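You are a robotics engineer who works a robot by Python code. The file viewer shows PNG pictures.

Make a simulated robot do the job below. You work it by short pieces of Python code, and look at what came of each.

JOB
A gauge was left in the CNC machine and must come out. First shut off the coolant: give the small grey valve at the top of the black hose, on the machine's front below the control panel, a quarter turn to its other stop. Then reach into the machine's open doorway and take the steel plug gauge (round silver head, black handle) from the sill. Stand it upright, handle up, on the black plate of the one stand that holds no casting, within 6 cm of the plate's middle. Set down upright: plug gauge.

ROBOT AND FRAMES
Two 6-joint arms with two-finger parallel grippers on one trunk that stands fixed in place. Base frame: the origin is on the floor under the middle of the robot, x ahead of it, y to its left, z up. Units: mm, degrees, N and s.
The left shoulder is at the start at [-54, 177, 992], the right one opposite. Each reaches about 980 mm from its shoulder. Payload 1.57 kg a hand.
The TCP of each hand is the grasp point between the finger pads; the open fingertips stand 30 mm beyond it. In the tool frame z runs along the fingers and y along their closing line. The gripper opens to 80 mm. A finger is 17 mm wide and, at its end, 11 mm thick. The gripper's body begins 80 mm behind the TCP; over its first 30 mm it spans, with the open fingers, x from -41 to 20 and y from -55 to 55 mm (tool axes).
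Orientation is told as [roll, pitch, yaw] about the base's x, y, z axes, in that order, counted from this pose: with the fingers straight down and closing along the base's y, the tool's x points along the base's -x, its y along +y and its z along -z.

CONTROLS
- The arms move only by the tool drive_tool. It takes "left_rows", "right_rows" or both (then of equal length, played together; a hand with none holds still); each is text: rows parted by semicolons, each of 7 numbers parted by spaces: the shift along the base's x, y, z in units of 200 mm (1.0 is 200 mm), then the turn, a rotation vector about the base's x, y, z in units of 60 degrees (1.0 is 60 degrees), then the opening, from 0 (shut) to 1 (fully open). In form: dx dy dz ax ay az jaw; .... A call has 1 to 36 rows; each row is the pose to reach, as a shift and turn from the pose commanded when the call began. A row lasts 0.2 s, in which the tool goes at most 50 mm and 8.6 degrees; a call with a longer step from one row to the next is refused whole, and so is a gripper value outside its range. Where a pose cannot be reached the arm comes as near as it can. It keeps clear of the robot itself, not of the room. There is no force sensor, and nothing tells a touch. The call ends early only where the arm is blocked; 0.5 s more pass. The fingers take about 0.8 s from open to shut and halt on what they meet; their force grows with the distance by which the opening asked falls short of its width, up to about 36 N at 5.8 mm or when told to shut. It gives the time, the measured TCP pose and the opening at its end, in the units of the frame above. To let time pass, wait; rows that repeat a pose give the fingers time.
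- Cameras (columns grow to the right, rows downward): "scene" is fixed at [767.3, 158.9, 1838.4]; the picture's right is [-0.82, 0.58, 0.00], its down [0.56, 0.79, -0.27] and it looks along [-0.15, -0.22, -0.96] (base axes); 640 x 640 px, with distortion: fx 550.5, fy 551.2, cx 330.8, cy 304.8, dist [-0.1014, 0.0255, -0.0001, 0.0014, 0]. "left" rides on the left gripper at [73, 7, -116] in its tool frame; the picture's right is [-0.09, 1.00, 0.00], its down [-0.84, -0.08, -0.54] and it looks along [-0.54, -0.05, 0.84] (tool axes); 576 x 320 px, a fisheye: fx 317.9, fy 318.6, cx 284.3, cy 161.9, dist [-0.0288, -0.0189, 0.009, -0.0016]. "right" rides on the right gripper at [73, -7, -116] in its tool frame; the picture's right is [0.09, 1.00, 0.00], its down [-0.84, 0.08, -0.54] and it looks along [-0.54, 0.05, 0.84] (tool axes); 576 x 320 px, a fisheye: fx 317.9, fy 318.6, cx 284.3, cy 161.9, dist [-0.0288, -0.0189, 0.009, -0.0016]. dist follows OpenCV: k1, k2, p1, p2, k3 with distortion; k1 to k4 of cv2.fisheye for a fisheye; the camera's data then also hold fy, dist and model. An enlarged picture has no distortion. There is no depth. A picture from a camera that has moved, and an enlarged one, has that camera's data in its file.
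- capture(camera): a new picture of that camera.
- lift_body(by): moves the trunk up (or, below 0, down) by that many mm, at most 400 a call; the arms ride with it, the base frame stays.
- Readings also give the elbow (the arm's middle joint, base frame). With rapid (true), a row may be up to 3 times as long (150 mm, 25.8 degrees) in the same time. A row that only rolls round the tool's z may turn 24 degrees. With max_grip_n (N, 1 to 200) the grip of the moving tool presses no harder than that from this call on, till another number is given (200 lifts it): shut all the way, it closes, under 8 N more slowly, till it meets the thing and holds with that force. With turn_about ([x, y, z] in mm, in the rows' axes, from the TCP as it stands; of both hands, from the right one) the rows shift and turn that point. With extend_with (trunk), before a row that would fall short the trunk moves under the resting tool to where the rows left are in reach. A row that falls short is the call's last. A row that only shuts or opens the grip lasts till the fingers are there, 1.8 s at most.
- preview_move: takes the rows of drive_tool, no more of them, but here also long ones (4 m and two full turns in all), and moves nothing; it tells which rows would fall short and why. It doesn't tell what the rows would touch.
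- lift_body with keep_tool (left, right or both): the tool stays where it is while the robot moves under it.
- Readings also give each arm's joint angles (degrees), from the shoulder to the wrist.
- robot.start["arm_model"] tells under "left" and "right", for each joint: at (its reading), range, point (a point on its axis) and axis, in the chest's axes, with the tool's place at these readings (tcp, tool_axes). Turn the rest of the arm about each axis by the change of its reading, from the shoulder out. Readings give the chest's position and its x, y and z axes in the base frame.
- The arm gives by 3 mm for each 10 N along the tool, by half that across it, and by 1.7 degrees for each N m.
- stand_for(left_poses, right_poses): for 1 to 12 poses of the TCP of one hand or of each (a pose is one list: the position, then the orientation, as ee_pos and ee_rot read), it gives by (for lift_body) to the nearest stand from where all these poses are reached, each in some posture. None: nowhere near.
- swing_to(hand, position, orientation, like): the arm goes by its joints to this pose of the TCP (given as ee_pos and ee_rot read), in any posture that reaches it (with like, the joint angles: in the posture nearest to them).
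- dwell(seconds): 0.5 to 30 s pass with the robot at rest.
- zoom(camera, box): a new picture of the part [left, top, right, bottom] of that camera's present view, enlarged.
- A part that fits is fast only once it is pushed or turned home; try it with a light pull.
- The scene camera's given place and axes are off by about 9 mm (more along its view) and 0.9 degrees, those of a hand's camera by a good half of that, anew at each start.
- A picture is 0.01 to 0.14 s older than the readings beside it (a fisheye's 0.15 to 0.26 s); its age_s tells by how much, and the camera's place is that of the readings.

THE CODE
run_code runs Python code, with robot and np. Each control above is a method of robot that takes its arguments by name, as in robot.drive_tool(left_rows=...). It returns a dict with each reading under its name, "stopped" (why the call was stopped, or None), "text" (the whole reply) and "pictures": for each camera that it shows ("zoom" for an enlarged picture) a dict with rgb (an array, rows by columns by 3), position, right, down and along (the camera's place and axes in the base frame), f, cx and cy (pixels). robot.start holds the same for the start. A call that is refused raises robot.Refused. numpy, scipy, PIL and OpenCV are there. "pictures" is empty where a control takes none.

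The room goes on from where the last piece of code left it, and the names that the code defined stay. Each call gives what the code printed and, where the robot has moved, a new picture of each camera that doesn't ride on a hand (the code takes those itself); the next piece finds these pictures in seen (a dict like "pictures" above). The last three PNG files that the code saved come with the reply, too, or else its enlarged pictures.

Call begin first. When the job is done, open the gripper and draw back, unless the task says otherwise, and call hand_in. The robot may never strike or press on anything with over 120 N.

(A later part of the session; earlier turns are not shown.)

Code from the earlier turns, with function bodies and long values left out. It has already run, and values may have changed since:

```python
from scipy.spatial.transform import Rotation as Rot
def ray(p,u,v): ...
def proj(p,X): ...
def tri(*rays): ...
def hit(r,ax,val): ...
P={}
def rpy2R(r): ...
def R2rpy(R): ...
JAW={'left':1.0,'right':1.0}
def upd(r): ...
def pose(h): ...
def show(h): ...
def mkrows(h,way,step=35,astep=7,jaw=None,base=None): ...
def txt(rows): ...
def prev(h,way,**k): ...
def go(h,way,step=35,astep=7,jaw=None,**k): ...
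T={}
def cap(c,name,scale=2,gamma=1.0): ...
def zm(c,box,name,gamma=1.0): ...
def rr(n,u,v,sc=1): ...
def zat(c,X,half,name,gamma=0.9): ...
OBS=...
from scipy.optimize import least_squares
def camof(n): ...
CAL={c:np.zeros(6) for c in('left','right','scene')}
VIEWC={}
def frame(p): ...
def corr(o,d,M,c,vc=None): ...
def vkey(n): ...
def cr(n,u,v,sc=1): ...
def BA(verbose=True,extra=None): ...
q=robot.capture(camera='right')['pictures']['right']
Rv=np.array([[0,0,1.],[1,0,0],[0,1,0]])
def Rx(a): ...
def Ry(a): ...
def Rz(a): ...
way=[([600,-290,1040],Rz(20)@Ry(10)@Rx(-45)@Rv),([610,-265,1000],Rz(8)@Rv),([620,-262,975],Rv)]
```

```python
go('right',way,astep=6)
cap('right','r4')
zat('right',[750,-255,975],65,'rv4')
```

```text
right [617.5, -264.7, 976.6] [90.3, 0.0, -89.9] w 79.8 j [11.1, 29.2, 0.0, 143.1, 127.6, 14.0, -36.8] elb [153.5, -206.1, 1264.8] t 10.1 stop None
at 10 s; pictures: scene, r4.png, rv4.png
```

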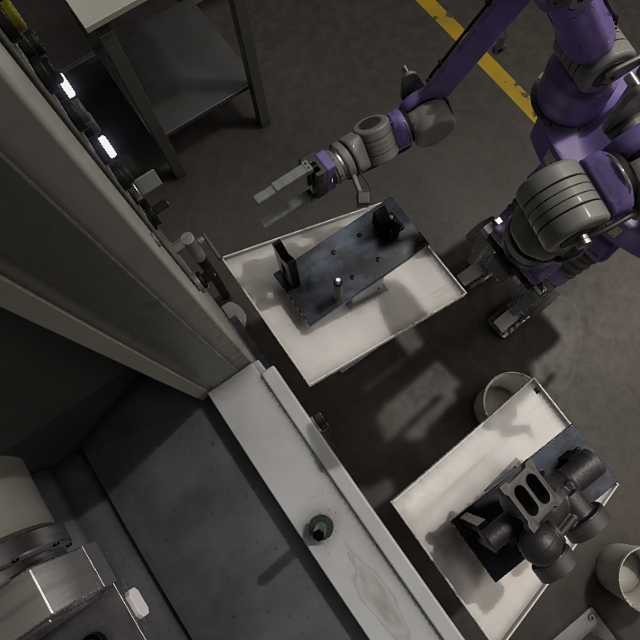

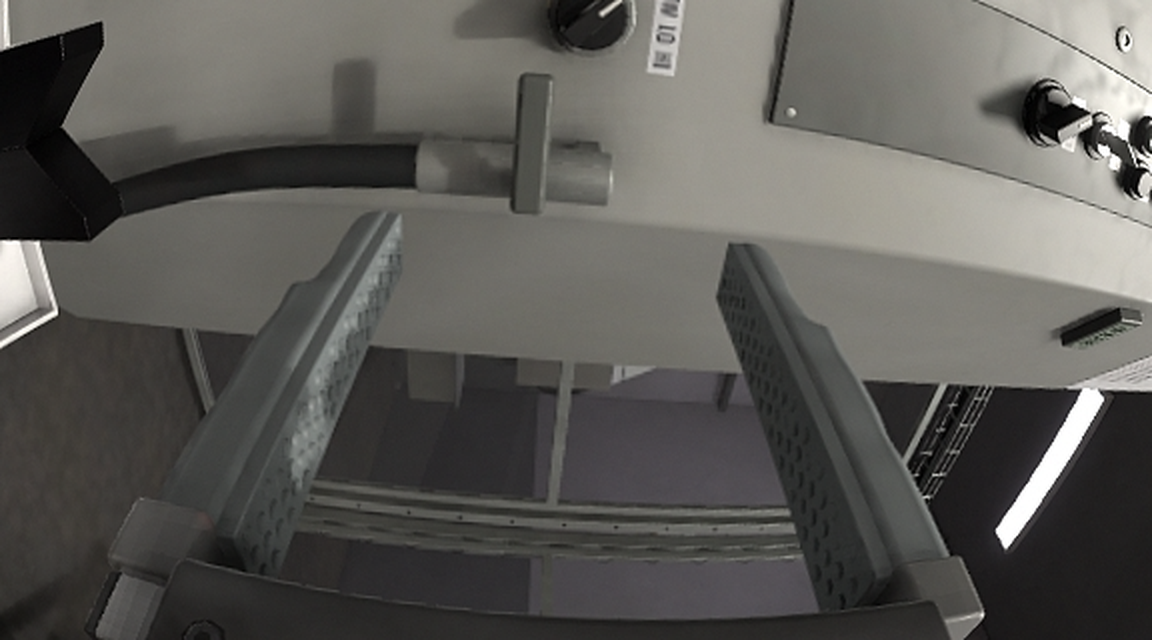

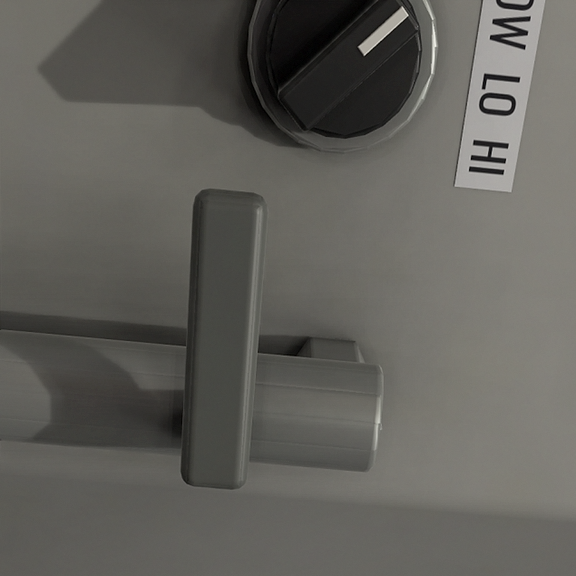

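```python
OBS['lab_a'].append(('rv4',454,186));OBS['lab_b'].append(('rv4',512,191));OBS['mark_a'].append(('rv4',361,50))
OBS['lev_end'].append(('rv4',230,196));OBS['lev_root'].append(('rv4',213,487));OBS['pscrew1'].append(('r4',791,112,2))
OBS['vbb'].append(('r4',103,23,2))
BA()
go('right',[([680,-264,964],Rv)],step=20,jaw=0.42)
cap('right','r5')
zm('right',[200,30,360,190],'rv5',0.8)
zm('scene',[150,175,290,315],'zv5',0.6)
```

```text
{'left': array([ 1.43,  1.23, 12.19, -0.12,  0.44, -0.34]), 'right': array([ 2.44,  0.73,  3.4 ,  0.26, -0.3 , -0.2 ]), 'scene': array([-11.19,   3.98,   1.51,   1.07,  -0.81,   0.32])}
[[-0.55 -0.48 -0.36 -0.1   0.66 -0.  ]
 [-0.2   0.33  0.03 -0.07  0.06  0.22]
 [ 0.77  0.25  0.3   0.17 -0.17 -0.82]
 [-0.01 -0.25  0.16  0.06 -0.08 -0.05]
 [-0.06  0.11 -0.03  0.03  0.02  0.02]
 [ 0.09  0.02 -0.09  0.01 -0.01  0.03]]
lab_a [ 802.77 -241.19 1012.73] [0.3, 0.4, 0.2, 0.4]
lab_b [ 802.68 -241.05 1025.84] [0.2, 0.1, 0.2, 0.2]
lab_c [ 801.19 -191.27 1013.2 ] [0.0, 0.0]
lab_d [ 800.96 -191.19 1026.13] [0.0, 0.0]
mark_a [ 770.02 -213.47  986.03] [0.3, 0.3, 0.2, 0.3]
lev_end [ 745.01 -237.23  963.21] [0.3, 0.5, 0.8, 0.3, 0.3, 0.1]
lev_root [ 746.26 -295.19  962.99] [0.3, 0.6, 0.4, 0.5, 0.6]
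cap_tip [ 768.41 -286.95  999.1 ] [0.4, 0.3, 0.6, 0.3]
screw [770.4   -1.79 818.77] [1.0, 0.6, 2.3, 2.0, 0.8]
pscrew1 [ 799.8  -249.83 1085.15] [1.1, 0.2, 0.7, 1.1]
pscrew2 [ 797.07 -171.91 1085.33] [0.3, 0.3]
gtop [863.07 219.84 957.56] [1.2, 1.2, 0.1, 2.2]
traycorner [733.78 -10.83 698.66] [1.6, 0.6, 1.2, 0.9]
traycorner3 [734.43 269.24 697.79] [2.1, 2.8, 5.0, 0.5]
traycorner2 [ 731.11 -357.5   703.61] [0.6, 0.6]
vba [ 643.26 -256.24  850.85] [0.6, 0.6]
vbb [ 644.7  -200.61  848.26] [0.6, 0.1, 0.5]
pin [ 575.13 -133.12  812.8 ] [0.4, 0.8, 0.6]
h1 [ 454.66 -221.79  705.54] [0.3, 0.4, 0.4]
h2 [ 454.74 -151.51  704.61] [0.6, 0.5, 0.3]
h3 [ 525.   -222.3   703.57] [0.3, 0.3, 0.3]
h4 [ 525.04 -151.88  703.82] [0.1, 0.4, 0.4]
right [680.0, -260.4, 962.1] [90.1, -0.5, -90.4] w 33.7 j [9.1, 36.5, 0.0, 137.1, 133.5, 12.0, -43.2] elb [183.1, -208.3, 1238.8] t 11.3 stop None
at 11 s; pictures: scene, r5.png, rv5.png, zv5.png
```

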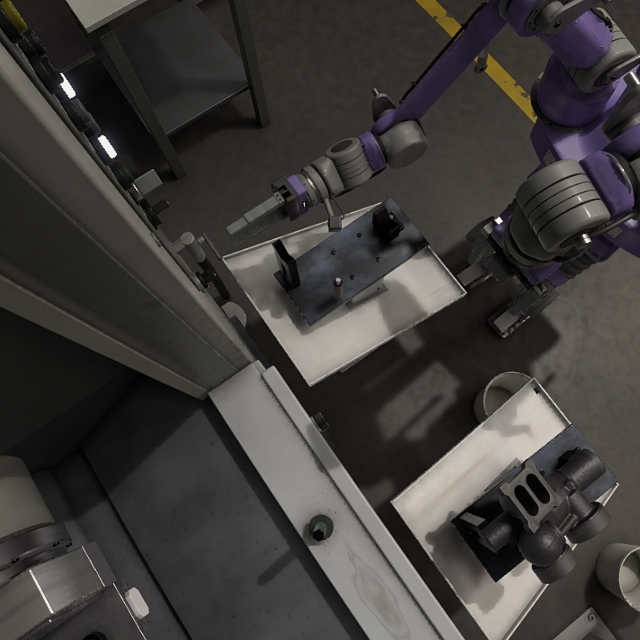

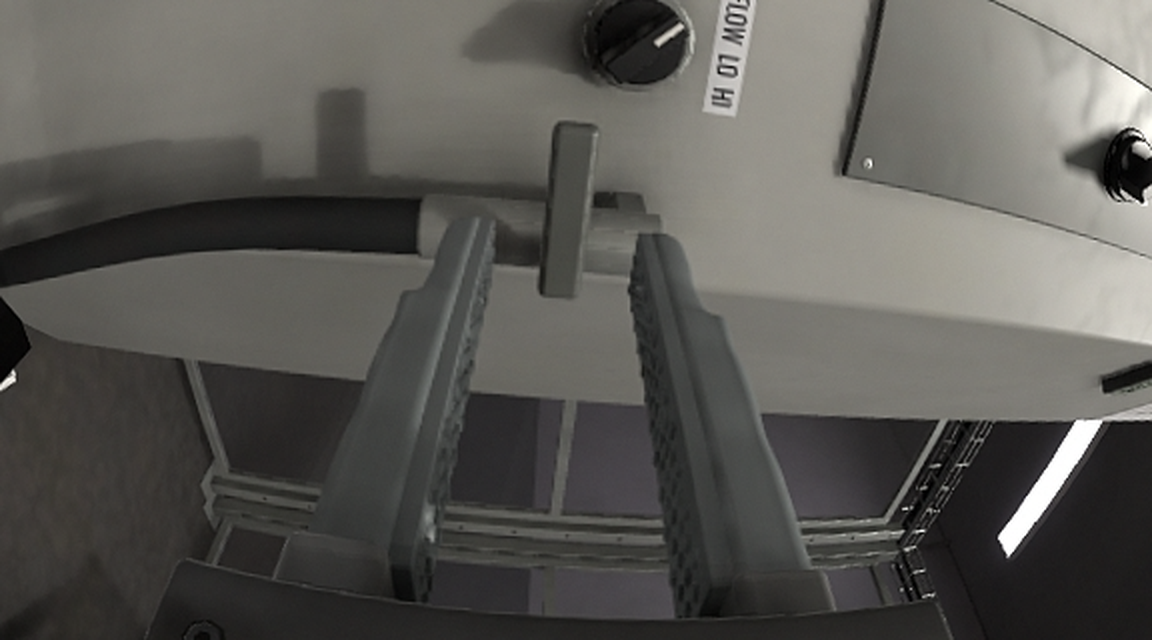

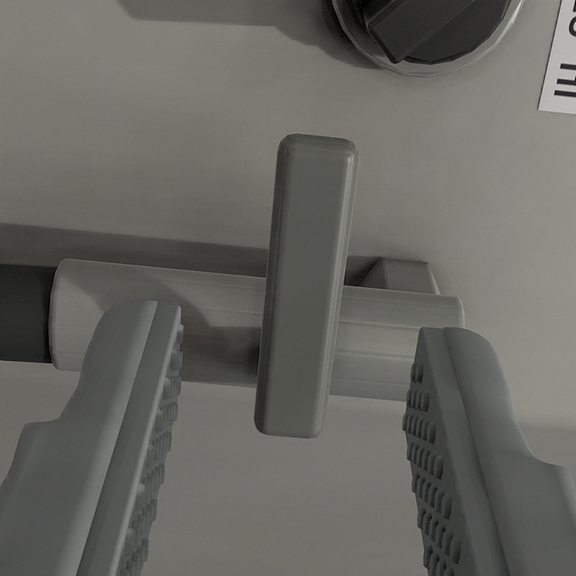

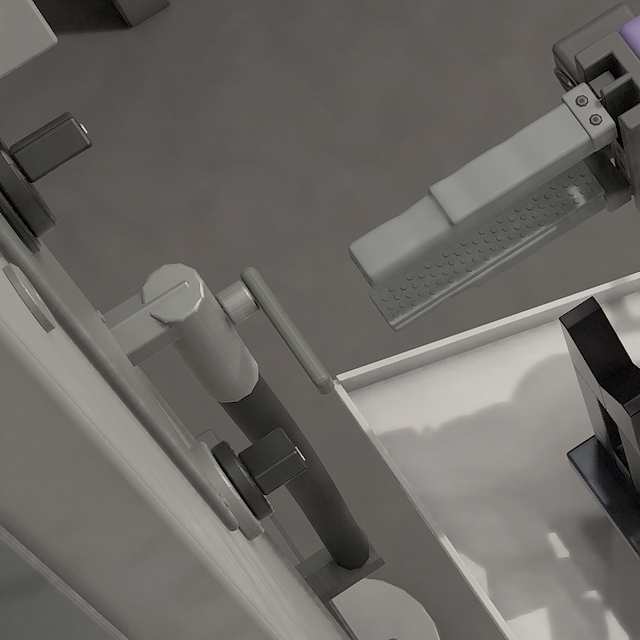

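```python
OBS['lab_a'].append(('rv5',538,110));OBS['lev_end'].append(('rv5',318,142));OBS['lev_root'].append(('rv5',288,435));OBS['pscrew1'].append(('r5',868,162,2))
OBS['mark_a'].append(('r5',656,45,2))
OBS['ftip_low']=[('zv5',391,325),('rv5',181,305)]
OBS['ftip_up']=[('zv5',369,287),('rv5',420,327)]
BA()
print(pose('right')[0])
print('lower tip',hit(cr('zv5',391,325),2,945.2),'upper',hit(cr('zv5',348,248),2,988),hit(cr('zv5',368,281),2,988))
for uv in [(255,270),(333,383),(241,277),(322,392),(222,295),(238,324),(241,284),(257,309)]:
    print(uv,hit(cr('zv5',*uv),2,965))
c,p,R=T['rv5']
for uv in [(181,305),(420,327)]:
    o,d=cr('rv5',*uv); print('tool',hit((R.T@(o-p),R.T@d),2,30))
for uv in [(278,160),(358,160),(256,415),(324,420)]:
    print(uv,hit(cr('rv5',*uv),0,748))
for uv in [(130,262),(130,372),(440,297),(400,398)]:
    print(uv,hit(cr('rv5',*uv),0,769))
```

```text
{'left': array([ 1.72,  1.44, 12.26, -0.14,  0.48, -0.32]), 'right': array([ 2.82,  1.32,  3.15,  0.29, -0.34, -0.2 ]), 'scene': array([-10.74,   4.58,   0.38,   1.05,  -0.86,   0.36])}
[[-0.57 -0.46 -0.37 -0.12  0.65  0.  ]
 [-0.19  0.35  0.01 -0.09  0.06  0.25]
 [ 0.84  0.23  0.3   0.15 -0.16 -0.88]
 [ 0.19  0.03  0.17  0.04 -0.06  0.  ]
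 [-0.22 -0.32 -0.01  0.05 -0.03 -0.05]
 [-0.07  0.12 -0.01  0.04  0.01  0.03]
 [ 0.09  0.03 -0.09  0.01 -0.01  0.03]]
lab_a [ 803.97 -241.06 1012.88] [0.3, 0.5, 0.3, 0.3, 0.3]
lab_b [ 803.6  -240.9  1026.14] [0.2, 0.1, 0.2, 0.2]
lab_c [ 802.12 -191.03 1013.42] [0.0, 0.0]
lab_d [ 801.89 -190.95 1026.39] [0.0, 0.0]
mark_a [ 770.84 -213.3   986.19] [0.3, 0.2, 0.3, 0.3, 0.2]
lev_end [ 745.8  -237.07  963.32] [0.3, 0.5, 0.8, 0.3, 0.4, 0.2, 0.0]
lev_root [ 746.68 -295.15  963.28] [0.3, 0.6, 0.5, 0.6, 0.5, 0.2]
cap_tip [ 769.23 -286.86  999.31] [0.4, 0.4, 0.5, 0.1]
screw [771.3   -1.23 818.43] [1.1, 0.6, 2.1, 1.9, 0.8]
pscrew1 [ 801.14 -249.43 1085.69] [1.4, 0.6, 0.7, 0.8, 1.0]
pscrew2 [ 798.   -171.6  1085.72] [0.3, 0.3]
gtop [864.32 220.63 957.44] [1.0, 1.2, 0.1, 2.0]
traycorner [734.9  -10.31 697.8 ] [1.6, 0.7, 1.2, 0.9]
traycorner3 [735.56 270.18 697.07] [2.0, 2.7, 4.8, 0.7]
traycorner2 [ 732.16 -357.74  702.78] [0.7, 0.7]
vba [ 644.05 -256.17  850.53] [0.7, 0.7]
vbb [ 645.64 -200.43  847.62] [0.6, 0.2, 0.4]
pin [ 575.91 -132.79  812.15] [0.4, 0.8, 0.6]
h1 [ 455.27 -221.68  704.31] [0.3, 0.4, 0.4]
h2 [ 455.37 -151.23  703.45] [0.5, 0.5, 0.3]
h3 [ 525.76 -222.2   702.41] [0.2, 0.3, 0.3]
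h4 [ 525.81 -151.62  702.72] [0.0, 0.4, 0.4]
ftip_low [ 712.52 -254.07  944.36] [0.0, 0.0]
ftip_up [ 713.81 -254.91  980.86] [0.3, 0.3]
[ 680.  -260.4  962.1]
lower tip [ 712.59 -253.67  945.2 ] upper [ 712.14 -269.87  988.  ] [ 713.22 -254.06  988.  ]
(255, 270) [ 744.51 -294.65  965.  ]
(333, 383) [ 744.82 -237.43  965.  ]
(241, 277) [ 750.45 -295.32  965.  ]
(322, 392) [ 750.17 -236.77  965.  ]
(222, 295) [ 760.34 -293.2   965.  ]
(238, 324) [ 761.62 -279.3   965.  ]
(241, 284) [ 751.98 -292.82  965.  ]
(257, 309) [ 752.42 -280.33  965.  ]
tool [  7.77 -17.5   30.  ]
tool [ 7.54 18.03 30.  ]
(278, 160) [ 748.   -241.39  956.89]
(358, 160) [ 748.   -240.02  970.59]
(256, 415) [ 748.   -292.07  956.78]
(324, 420) [ 748.   -291.83  970.34]
(130, 262) [ 769.   -271.05  928.62]
(130, 372) [ 769.   -296.17  928.8 ]
(440, 297) [ 769.   -272.25  992.53]
(400, 398) [ 769.   -296.59  987.81]
at 11 s; pictures: none, as the robot has not moved
```

```python
upd(robot.dwell(seconds=0.5));show('right')
go('right',[([705,-257,963.2],Rv),([720,-257,963.2],Rv)],step=8)
upd(robot.dwell(seconds=0.5));show('right')
zm('right',[200,30,360,190],'rv6',0.8)
zm('scene',[150,175,290,315],'zv6',0.6)
```

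```text
right [680.3, -260.7, 961.7] [90.1, -0.5, -90.4] w 33.7 j [9.2, 36.6, 0.0, 137.1, 133.4, 12.0, -43.1] elb [183.4, -208.9, 1236.2] t 11.8 stop None
right [720.8, -256.3, 966.1] [89.8, 0.4, -90.0] w 33.7 j [8.2, 40.2, 0.0, 131.6, 135.0, 11.5, -44.1] elb [199.8, -208.8, 1221.1] t 13.4 stop None
right [720.6, -256.5, 966.0] [89.8, 0.4, -90.0] w 33.7 j [8.2, 40.2, 0.0, 131.7, 135.0, 11.5, -44.1] elb [199.8, -208.8, 1221.1] t 13.9 stop None
at 14 s; pictures: scene, rv6.png, zv6.png
```

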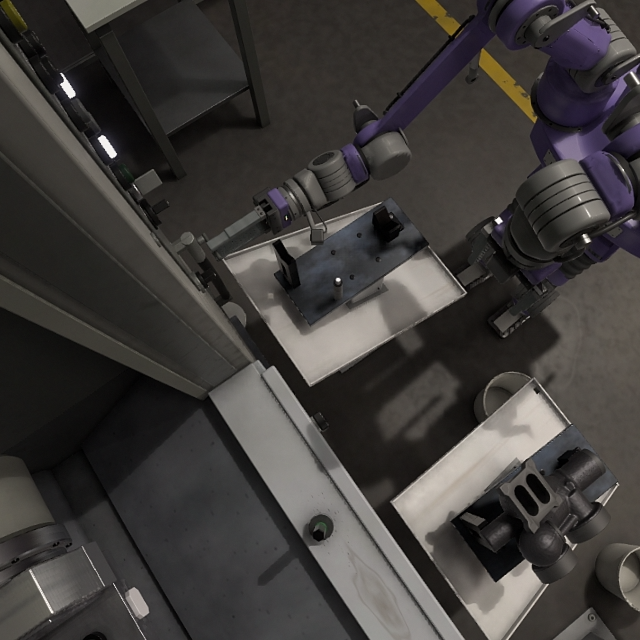

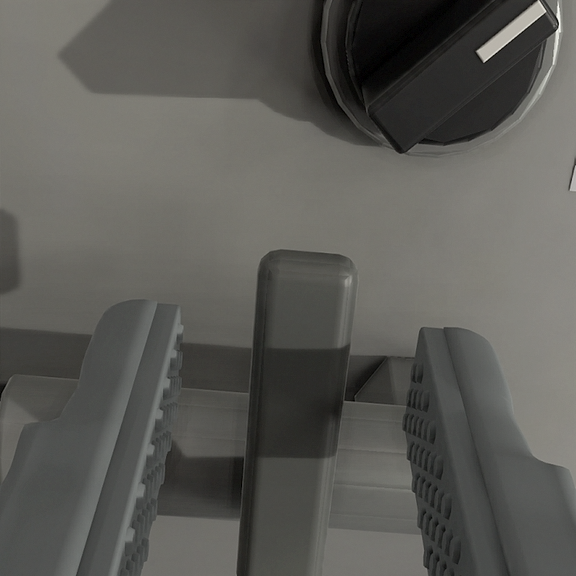

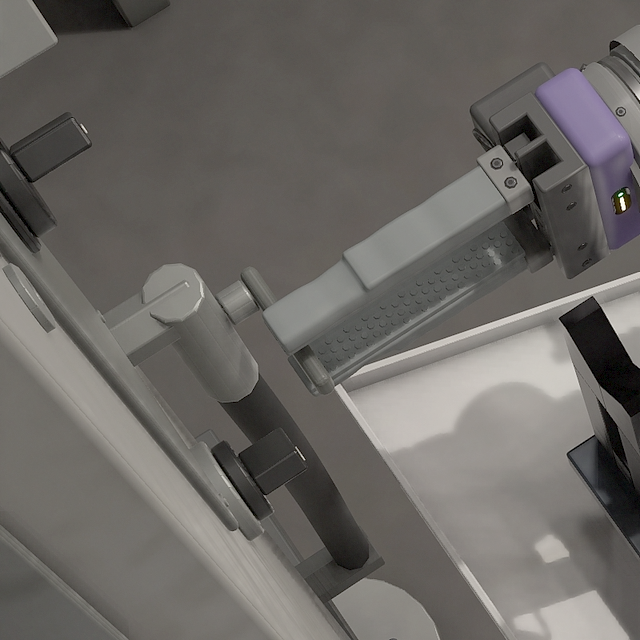

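```python
print(hit(cr('zv6',262,313),2,989),hit(cr('zv6',285,349),2,989),hit(cr('zv6',310,393),2,946))
def rel(h,rows,**k):
    r=upd(robot.drive_tool(**{h+'_rows':txt(rows)},**k)); show(h)
    if r['stopped']: print(r['text'])
    return r
def grip(h,j,n=2,**k):
    JAW[h]=j
    return rel(h,[[0,0,0,0,0,0,j]]*n,**k)
grip('right',0.0,3,max_grip_n=15)
zm('right',[200,30,360,190],'rv7',0.8)
zm('scene',[150,175,290,315],'zv7',0.6)
```

```text
[ 752.46 -265.84  989.  ] [ 753.09 -248.51  989.  ] [ 753.58 -247.71  946.  ]
right [720.6, -256.5, 966.3] [89.9, 0.3, -90.0] w 13.7 j [8.2, 40.2, 0.0, 131.7, 135.1, 11.5, -44.4] elb [199.8, -208.8, 1221.1] t 15.8 stop None
at 16 s; pictures: scene, rv7.png, zv7.png
```

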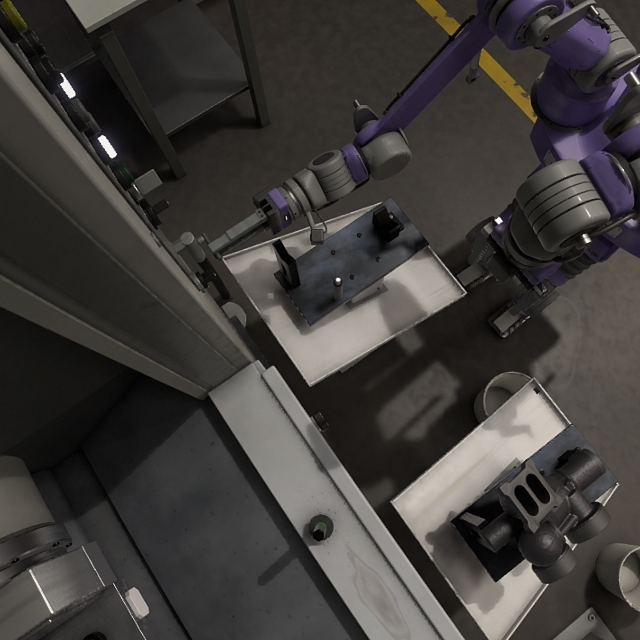

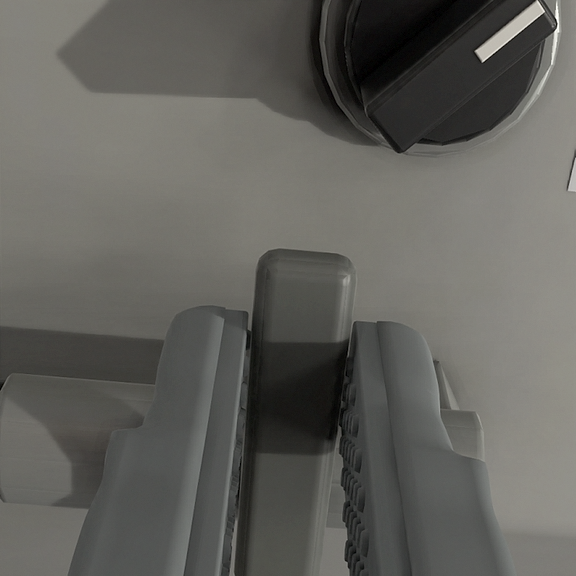

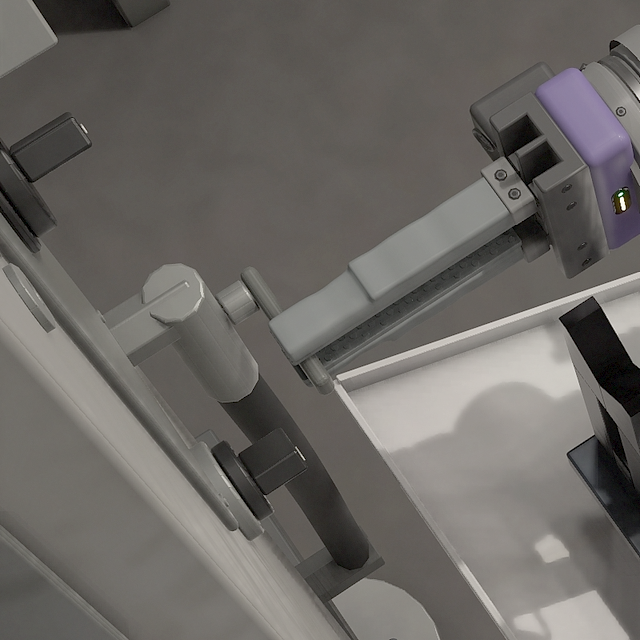

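```python
RAD=29.3
ANG=0
def turn(to,step=4):
    global ANG
    n=max(1,int(np.ceil(abs(to-ANG)/step)))
    c=-RAD*np.array([0,np.cos(np.radians(ANG)),np.sin(np.radians(ANG))])
    rows=[]
    for i in range(1,n+1):
        a=(to-ANG)*i/n
        d=c-Rx(a)@c
        rows.append(list(d/200)+[a/60,0,0,JAW['right']])
    r=rel('right',rows); ANG=to; return r
turn(8,2)
zm('right',[200,30,360,190],'rv8',0.8)
zm('scene',[150,175,290,315],'zv8',0.6)
```

```text
right [720.5, -258.2, 965.4] [89.2, 7.7, -89.8] w 16.1 j [8.4, 39.8, 0.0, 131.3, 131.4, 11.5, -33.2] elb [198.0, -207.8, 1221.8] t 17.2 stop None
at 17 s; pictures: scene, rv8.png, zv8.png
```

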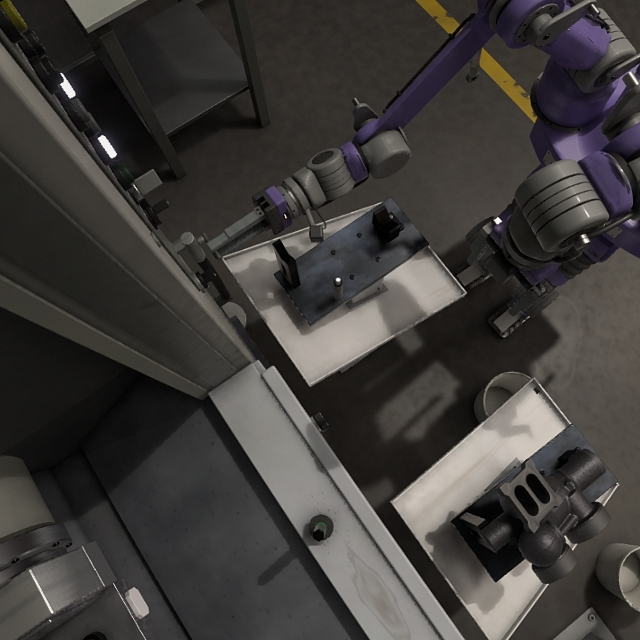

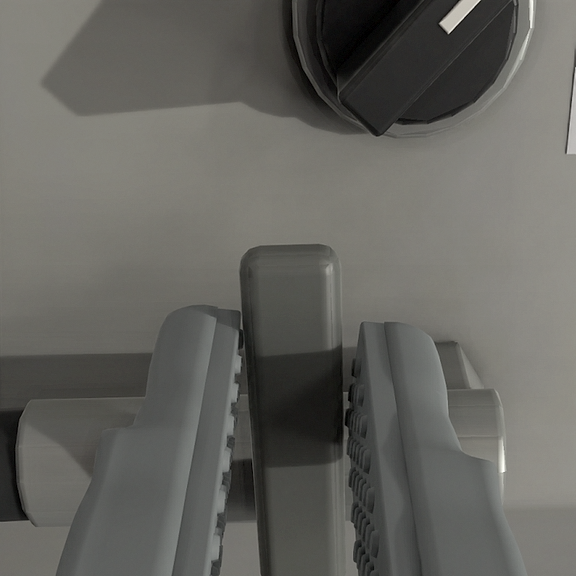

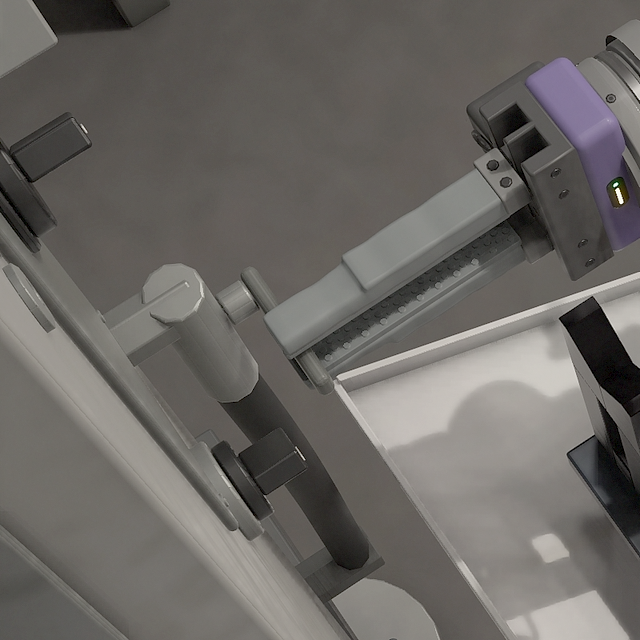

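```python
turn(-10,3)
zm('right',[200,30,360,190],'rv9',0.8)
zm('scene',[150,175,290,315],'zv9',0.6)
```

```text
right [720.3, -256.7, 960.8] [90.1, -9.4, -89.6] w 13.8 j [8.4, 41.1, 0.0, 132.2, 132.9, 12.0, -51.8] elb [200.6, -208.3, 1215.4] t 18.8 stop None
at 19 s; pictures: scene, rv9.png, zv9.png
```

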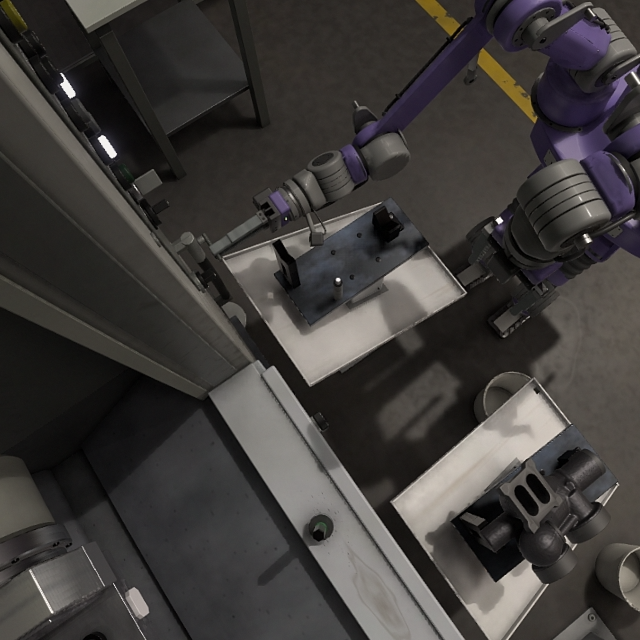

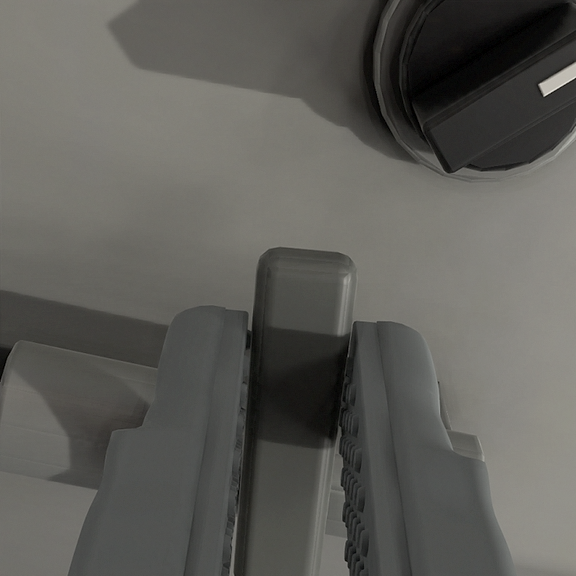

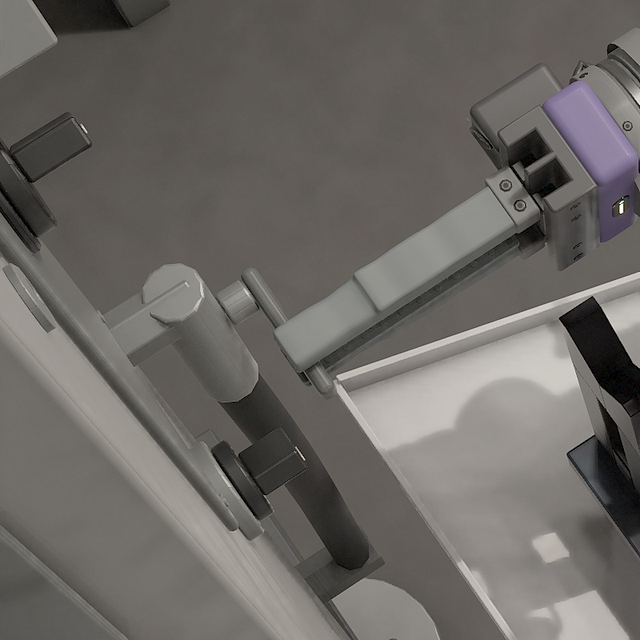

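```python
grip('right',0.42,3)
rel('right',[[-10/200*i,0,0,0,0,0,0.42] for i in range(1,5)])
rows=[[0,0,0,15*i/60,0,0,0.42] for i in range(1,13)]
print(robot.preview_move(right_rows=txt(rows))['text'])
```

```text
right [720.8, -257.9, 958.5] [89.7, -9.9, -90.1] w 33.8 j [8.2, 41.1, 0.0, 132.2, 134.3, 11.4, -53.6] elb [205.3, -207.9, 1217.5] t 19.7 stop None
right [678.9, -256.2, 958.6] [89.7, -9.9, -90.2] w 33.8 j [8.9, 36.9, 0.0, 137.7, 132.2, 11.8, -51.5] elb [185.8, -210.2, 1234.4] t 20.9 stop None
every row is in reach
at 21 s; pictures: scene
```

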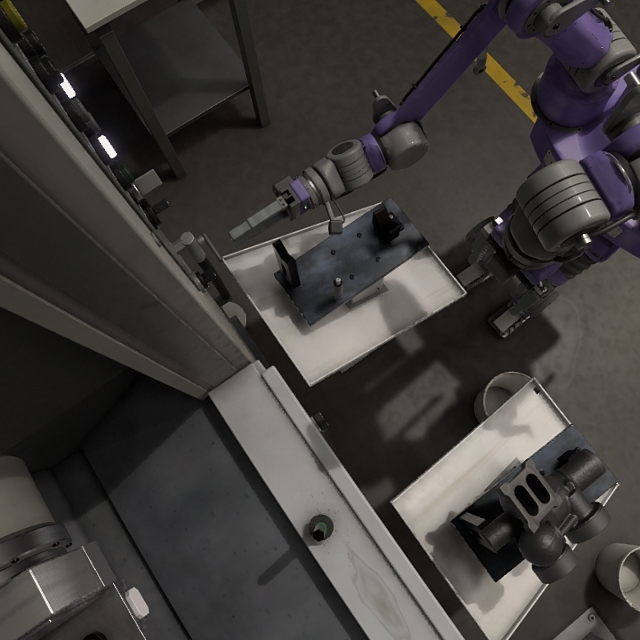

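```python
rows=[[0,0,0,7.5*i/60,0,0,0.42] for i in range(1,25)]
rel('right',rows)
upd(robot.dwell(seconds=0.5));show('right')
zm('right',[200,30,360,190],'rv10',0.8)
zm('scene',[150,175,290,315],'zv10',0.6)
```

```text
right [681.1, -259.8, 959.4] [-90.4, 9.4, 89.6] w 33.8 j [9.0, 37.3, 0.0, 137.7, 134.7, 12.2, 126.5] elb [186.1, -211.4, 1233.6] t 26.0 stop None
right [681.0, -259.6, 959.6] [-90.4, 9.5, 89.6] w 33.8 j [8.9, 37.3, 0.0, 137.7, 134.8, 12.1, 126.3] elb [187.1, -208.0, 1234.3] t 26.5 stop None
at 27 s; pictures: scene, rv10.png, zv10.png
```

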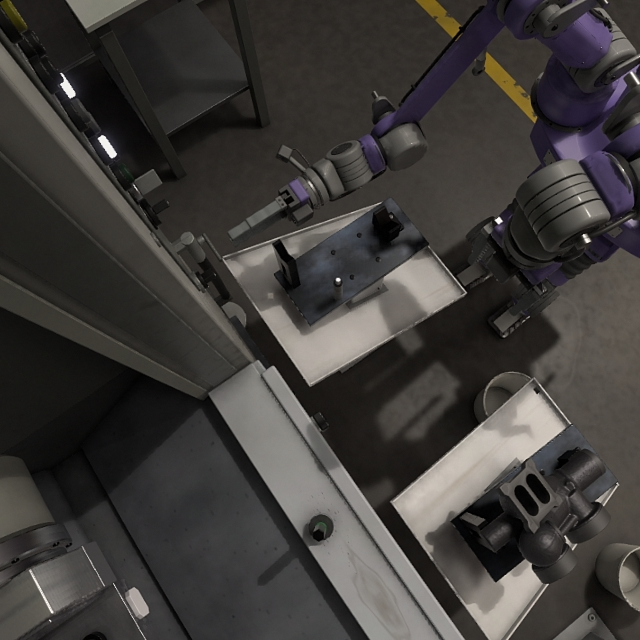

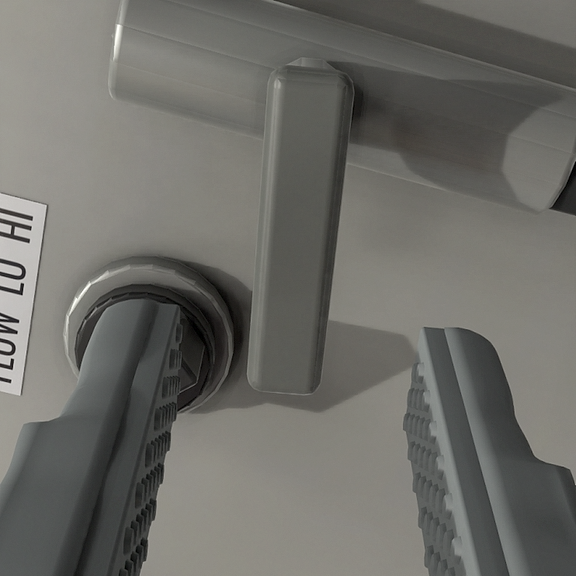

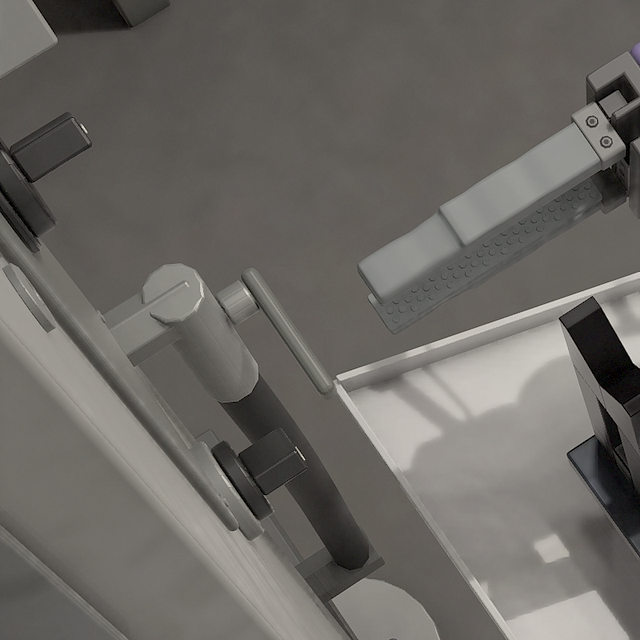

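```python
rel('right',[[8/200*i,0,0,0,0,0,0.42] for i in range(1,6)])
zm('right',[200,30,360,190],'rv11',0.8)
zm('scene',[150,175,290,315],'zv11',0.6)
```

```text
right [720.0, -257.9, 960.0] [-90.4, 9.8, 89.7] w 33.8 j [8.3, 41.0, 0.0, 132.5, 137.0, 11.7, 124.0] elb [203.8, -207.2, 1217.6] t 27.8 stop None
at 28 s; pictures: scene, rv11.png, zv11.png
```

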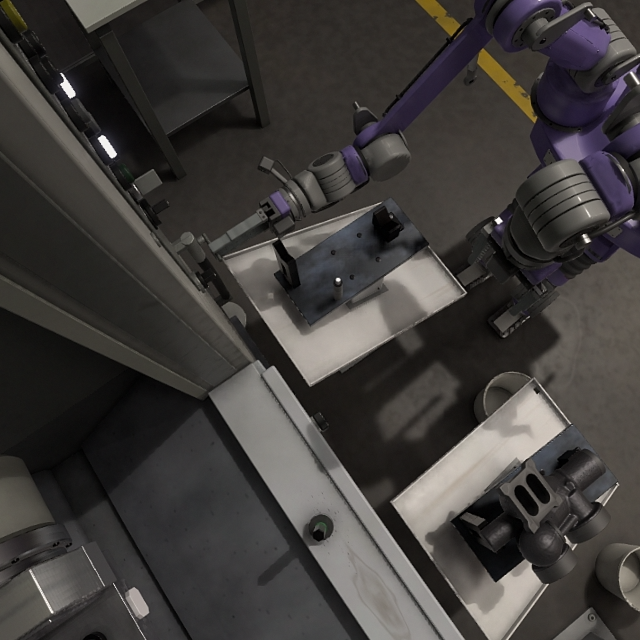

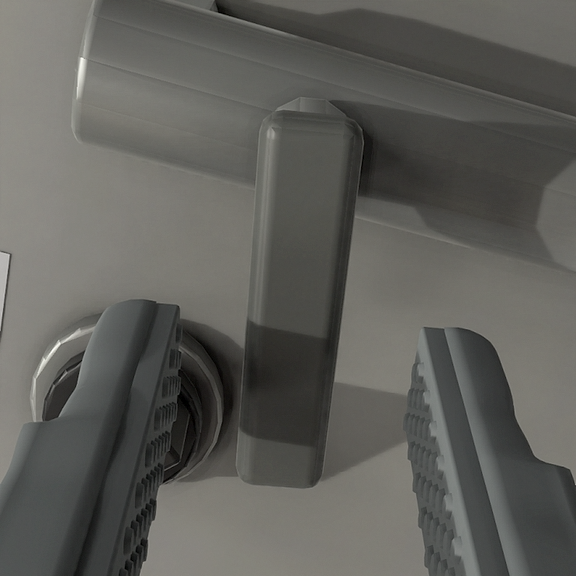

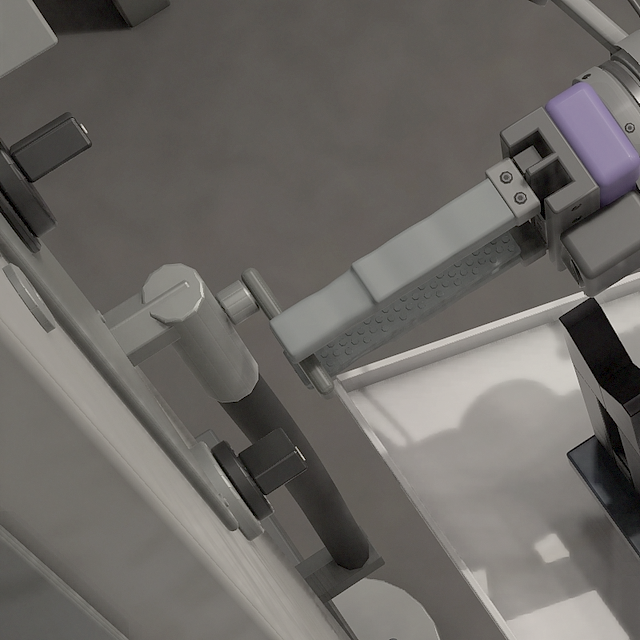

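```python
grip('right',0.0,3,max_grip_n=15)
turn(-50,4)
zm('right',[200,30,360,190],'rv12',0.8)
zm('scene',[150,175,330,355],'zv12',0.6)
```

```text
right [719.8, -257.7, 960.3] [-90.4, 9.8, 89.8] w 14.2 j [8.2, 41.0, 0.0, 132.4, 136.8, 11.6, 124.0] elb [203.8, -207.2, 1217.6] t 29.8 stop None
right [719.4, -267.2, 944.1] [-90.4, 49.2, 89.6] w 14.1 j [9.3, 43.5, 0.0, 134.2, 132.9, 12.4, 88.7] elb [211.6, -214.8, 1206.7] t 32.3 stop None
at 32 s; pictures: scene, rv12.png, zv12.png
```

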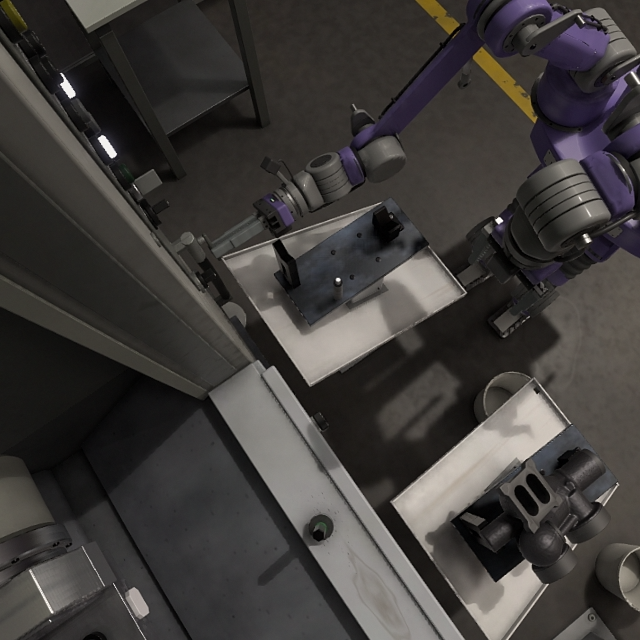

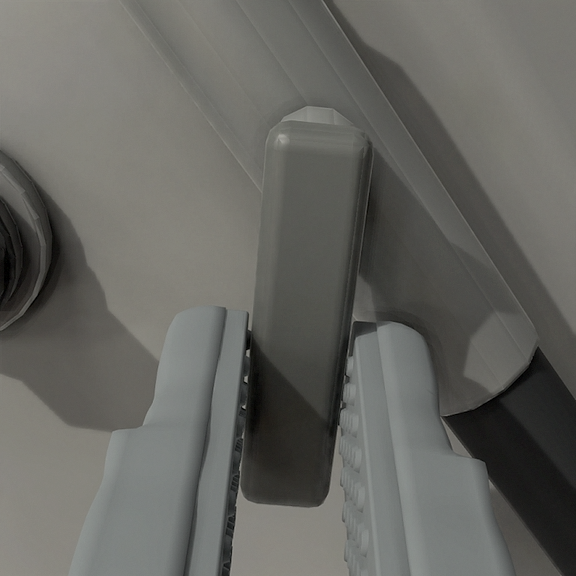

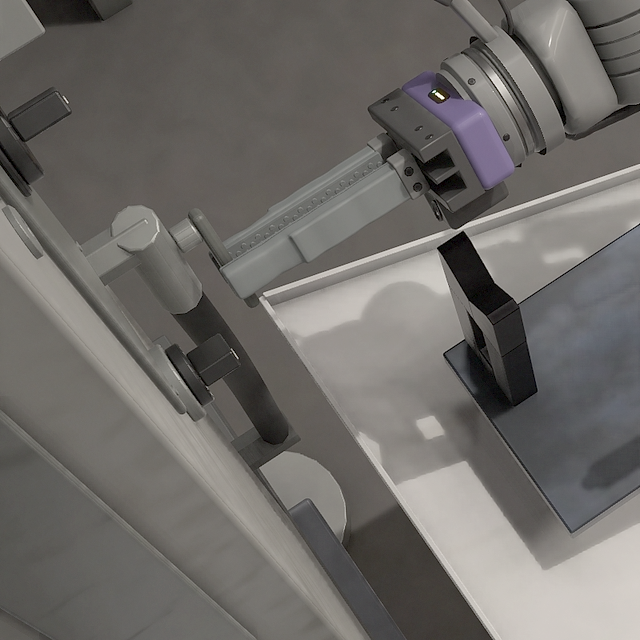

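```python
turn(-88,4)
zm('right',[200,30,360,190],'rv13',0.8)
zm('scene',[150,175,330,355],'zv13',0.6)
```

```text
right [719.9, -285.6, 936.3] [-95.3, 87.3, 85.1] w 13.6 j [11.1, 44.7, 0.0, 134.5, 126.7, 14.1, 56.9] elb [213.9, -224.4, 1199.2] t 34.5 stop None
at 35 s; pictures: scene, rv13.png, zv13.png
```

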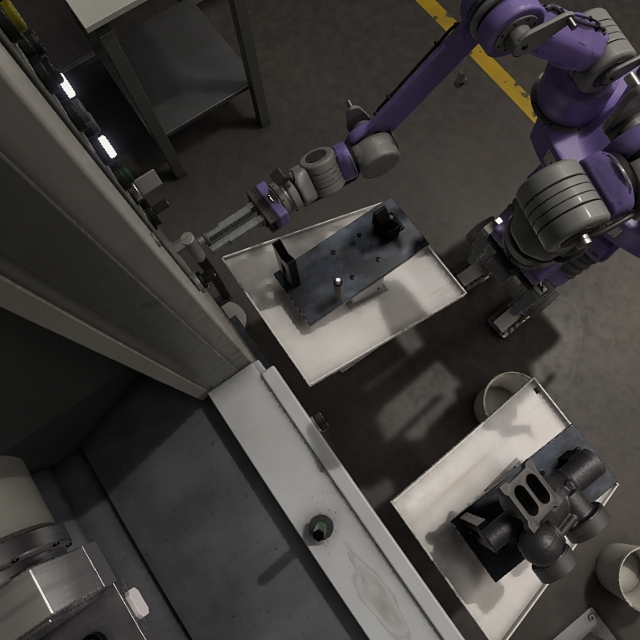

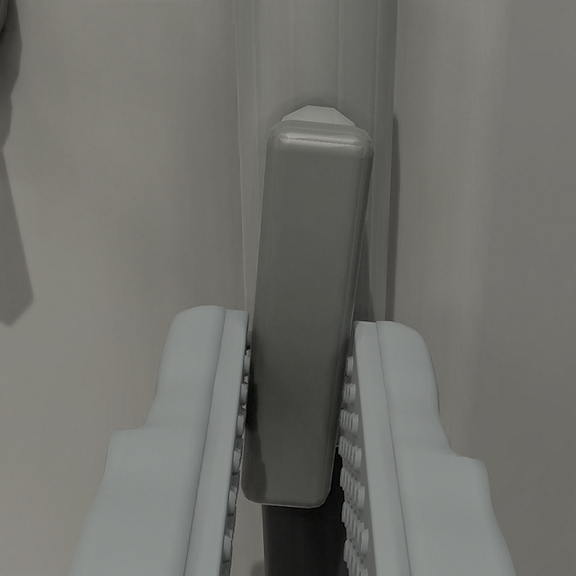

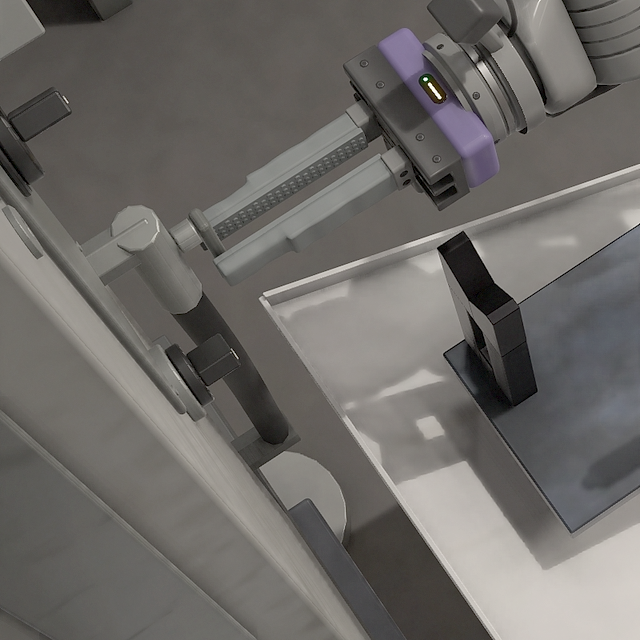

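```python
turn(-95,2)
zm('right',[200,30,360,190],'rv14',0.8)
```

```text
right [720.6, -284.7, 936.0] [93.0, 85.8, -86.6] w 14.8 j [11.3, 44.8, 0.0, 134.5, 125.9, 14.3, 50.8] elb [216.4, -223.7, 1200.4] t 35.9 stop None
at 36 s; pictures: scene, rv14.png
```

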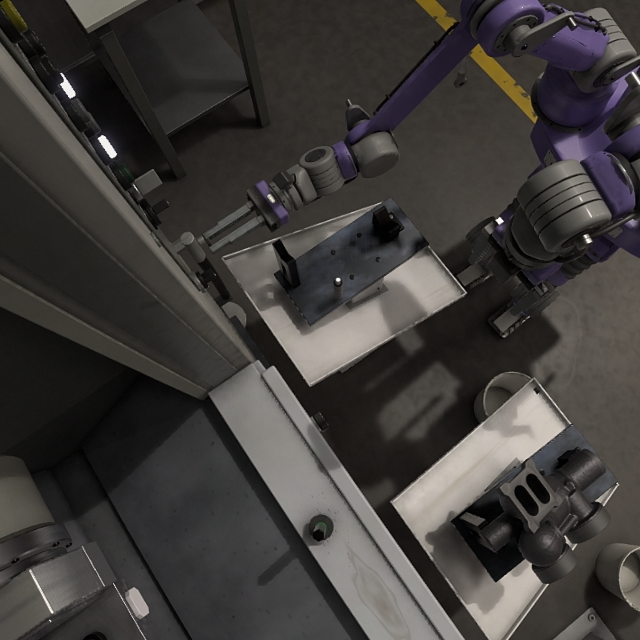

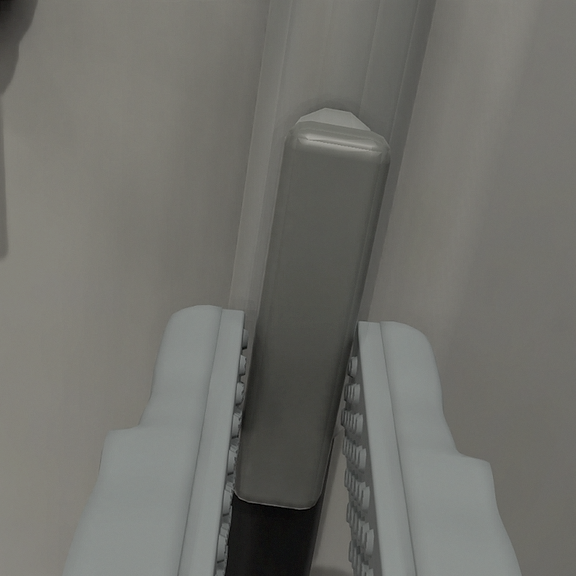

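```python
grip('right',0.42,3)
rel('right',[[-10/200*i,0,0,0,0,0,0.42] for i in range(1,5)]+[[-(40+20*i)/200,0,12*i/200,0,0,0,0.42] for i in range(1,4)])
cap('right','r15')
zat('right',[755,-265,965],70,'rv15',0.8)
```

```text
right [720.8, -289.7, 935.1] [89.3, 85.4, -90.4] w 33.8 j [11.6, 44.8, 0.0, 134.3, 124.5, 14.4, 51.7] elb [214.3, -225.1, 1198.2] t 36.9 stop None
right [619.1, -287.4, 970.4] [88.9, 85.4, -90.8] w 33.8 j [13.9, 30.6, 0.0, 142.9, 119.8, 16.4, 56.6] elb [158.2, -217.8, 1260.5] t 38.8 stop None
at 39 s; pictures: scene, r15.png, rv15.png
```

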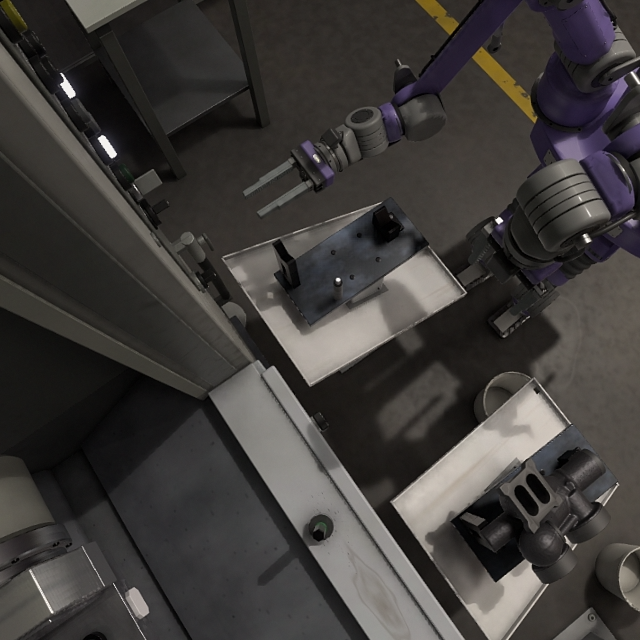

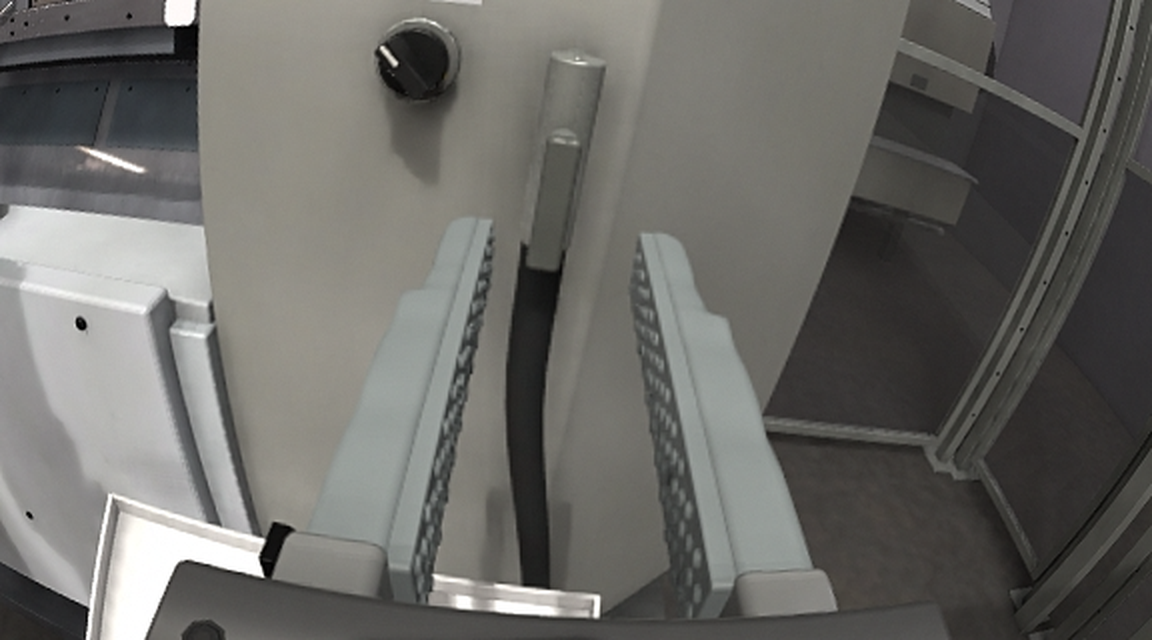

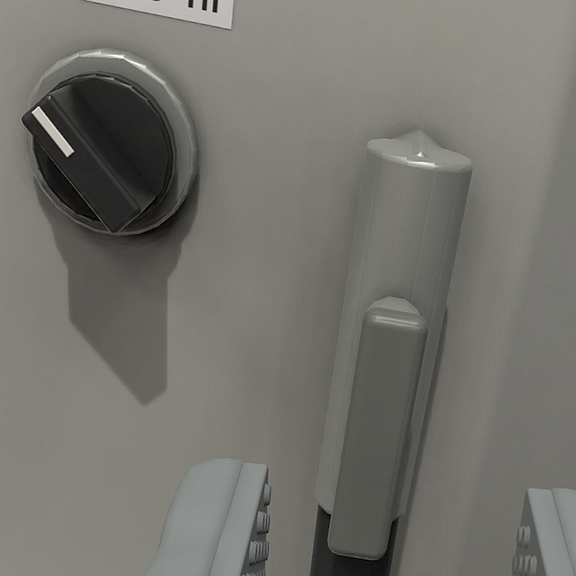

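```python
Rup=Rx(90)@Rv   # fingers along +x, camera on top
way=[([560,-340,1000],Rz(12)@Rup),([420,-430,960],Rz(50)@Rup)]
prev('right',way)
go('right',way,jaw=1.0)
cap('right','r16')
zat('right',[490,-187,704],70,'rp16',0.7)
```

```text
every row is in reach
right [420.4, -435.7, 960.9] [-133.1, 89.8, 96.6] w 80.2 j [52.1, 42.7, 0.0, 138.5, 95.5, 102.2, 85.1] elb [125.5, -360.1, 1222.1] t 41.1 stop None
at 41 s; pictures: scene, r16.png, rp16.png
```

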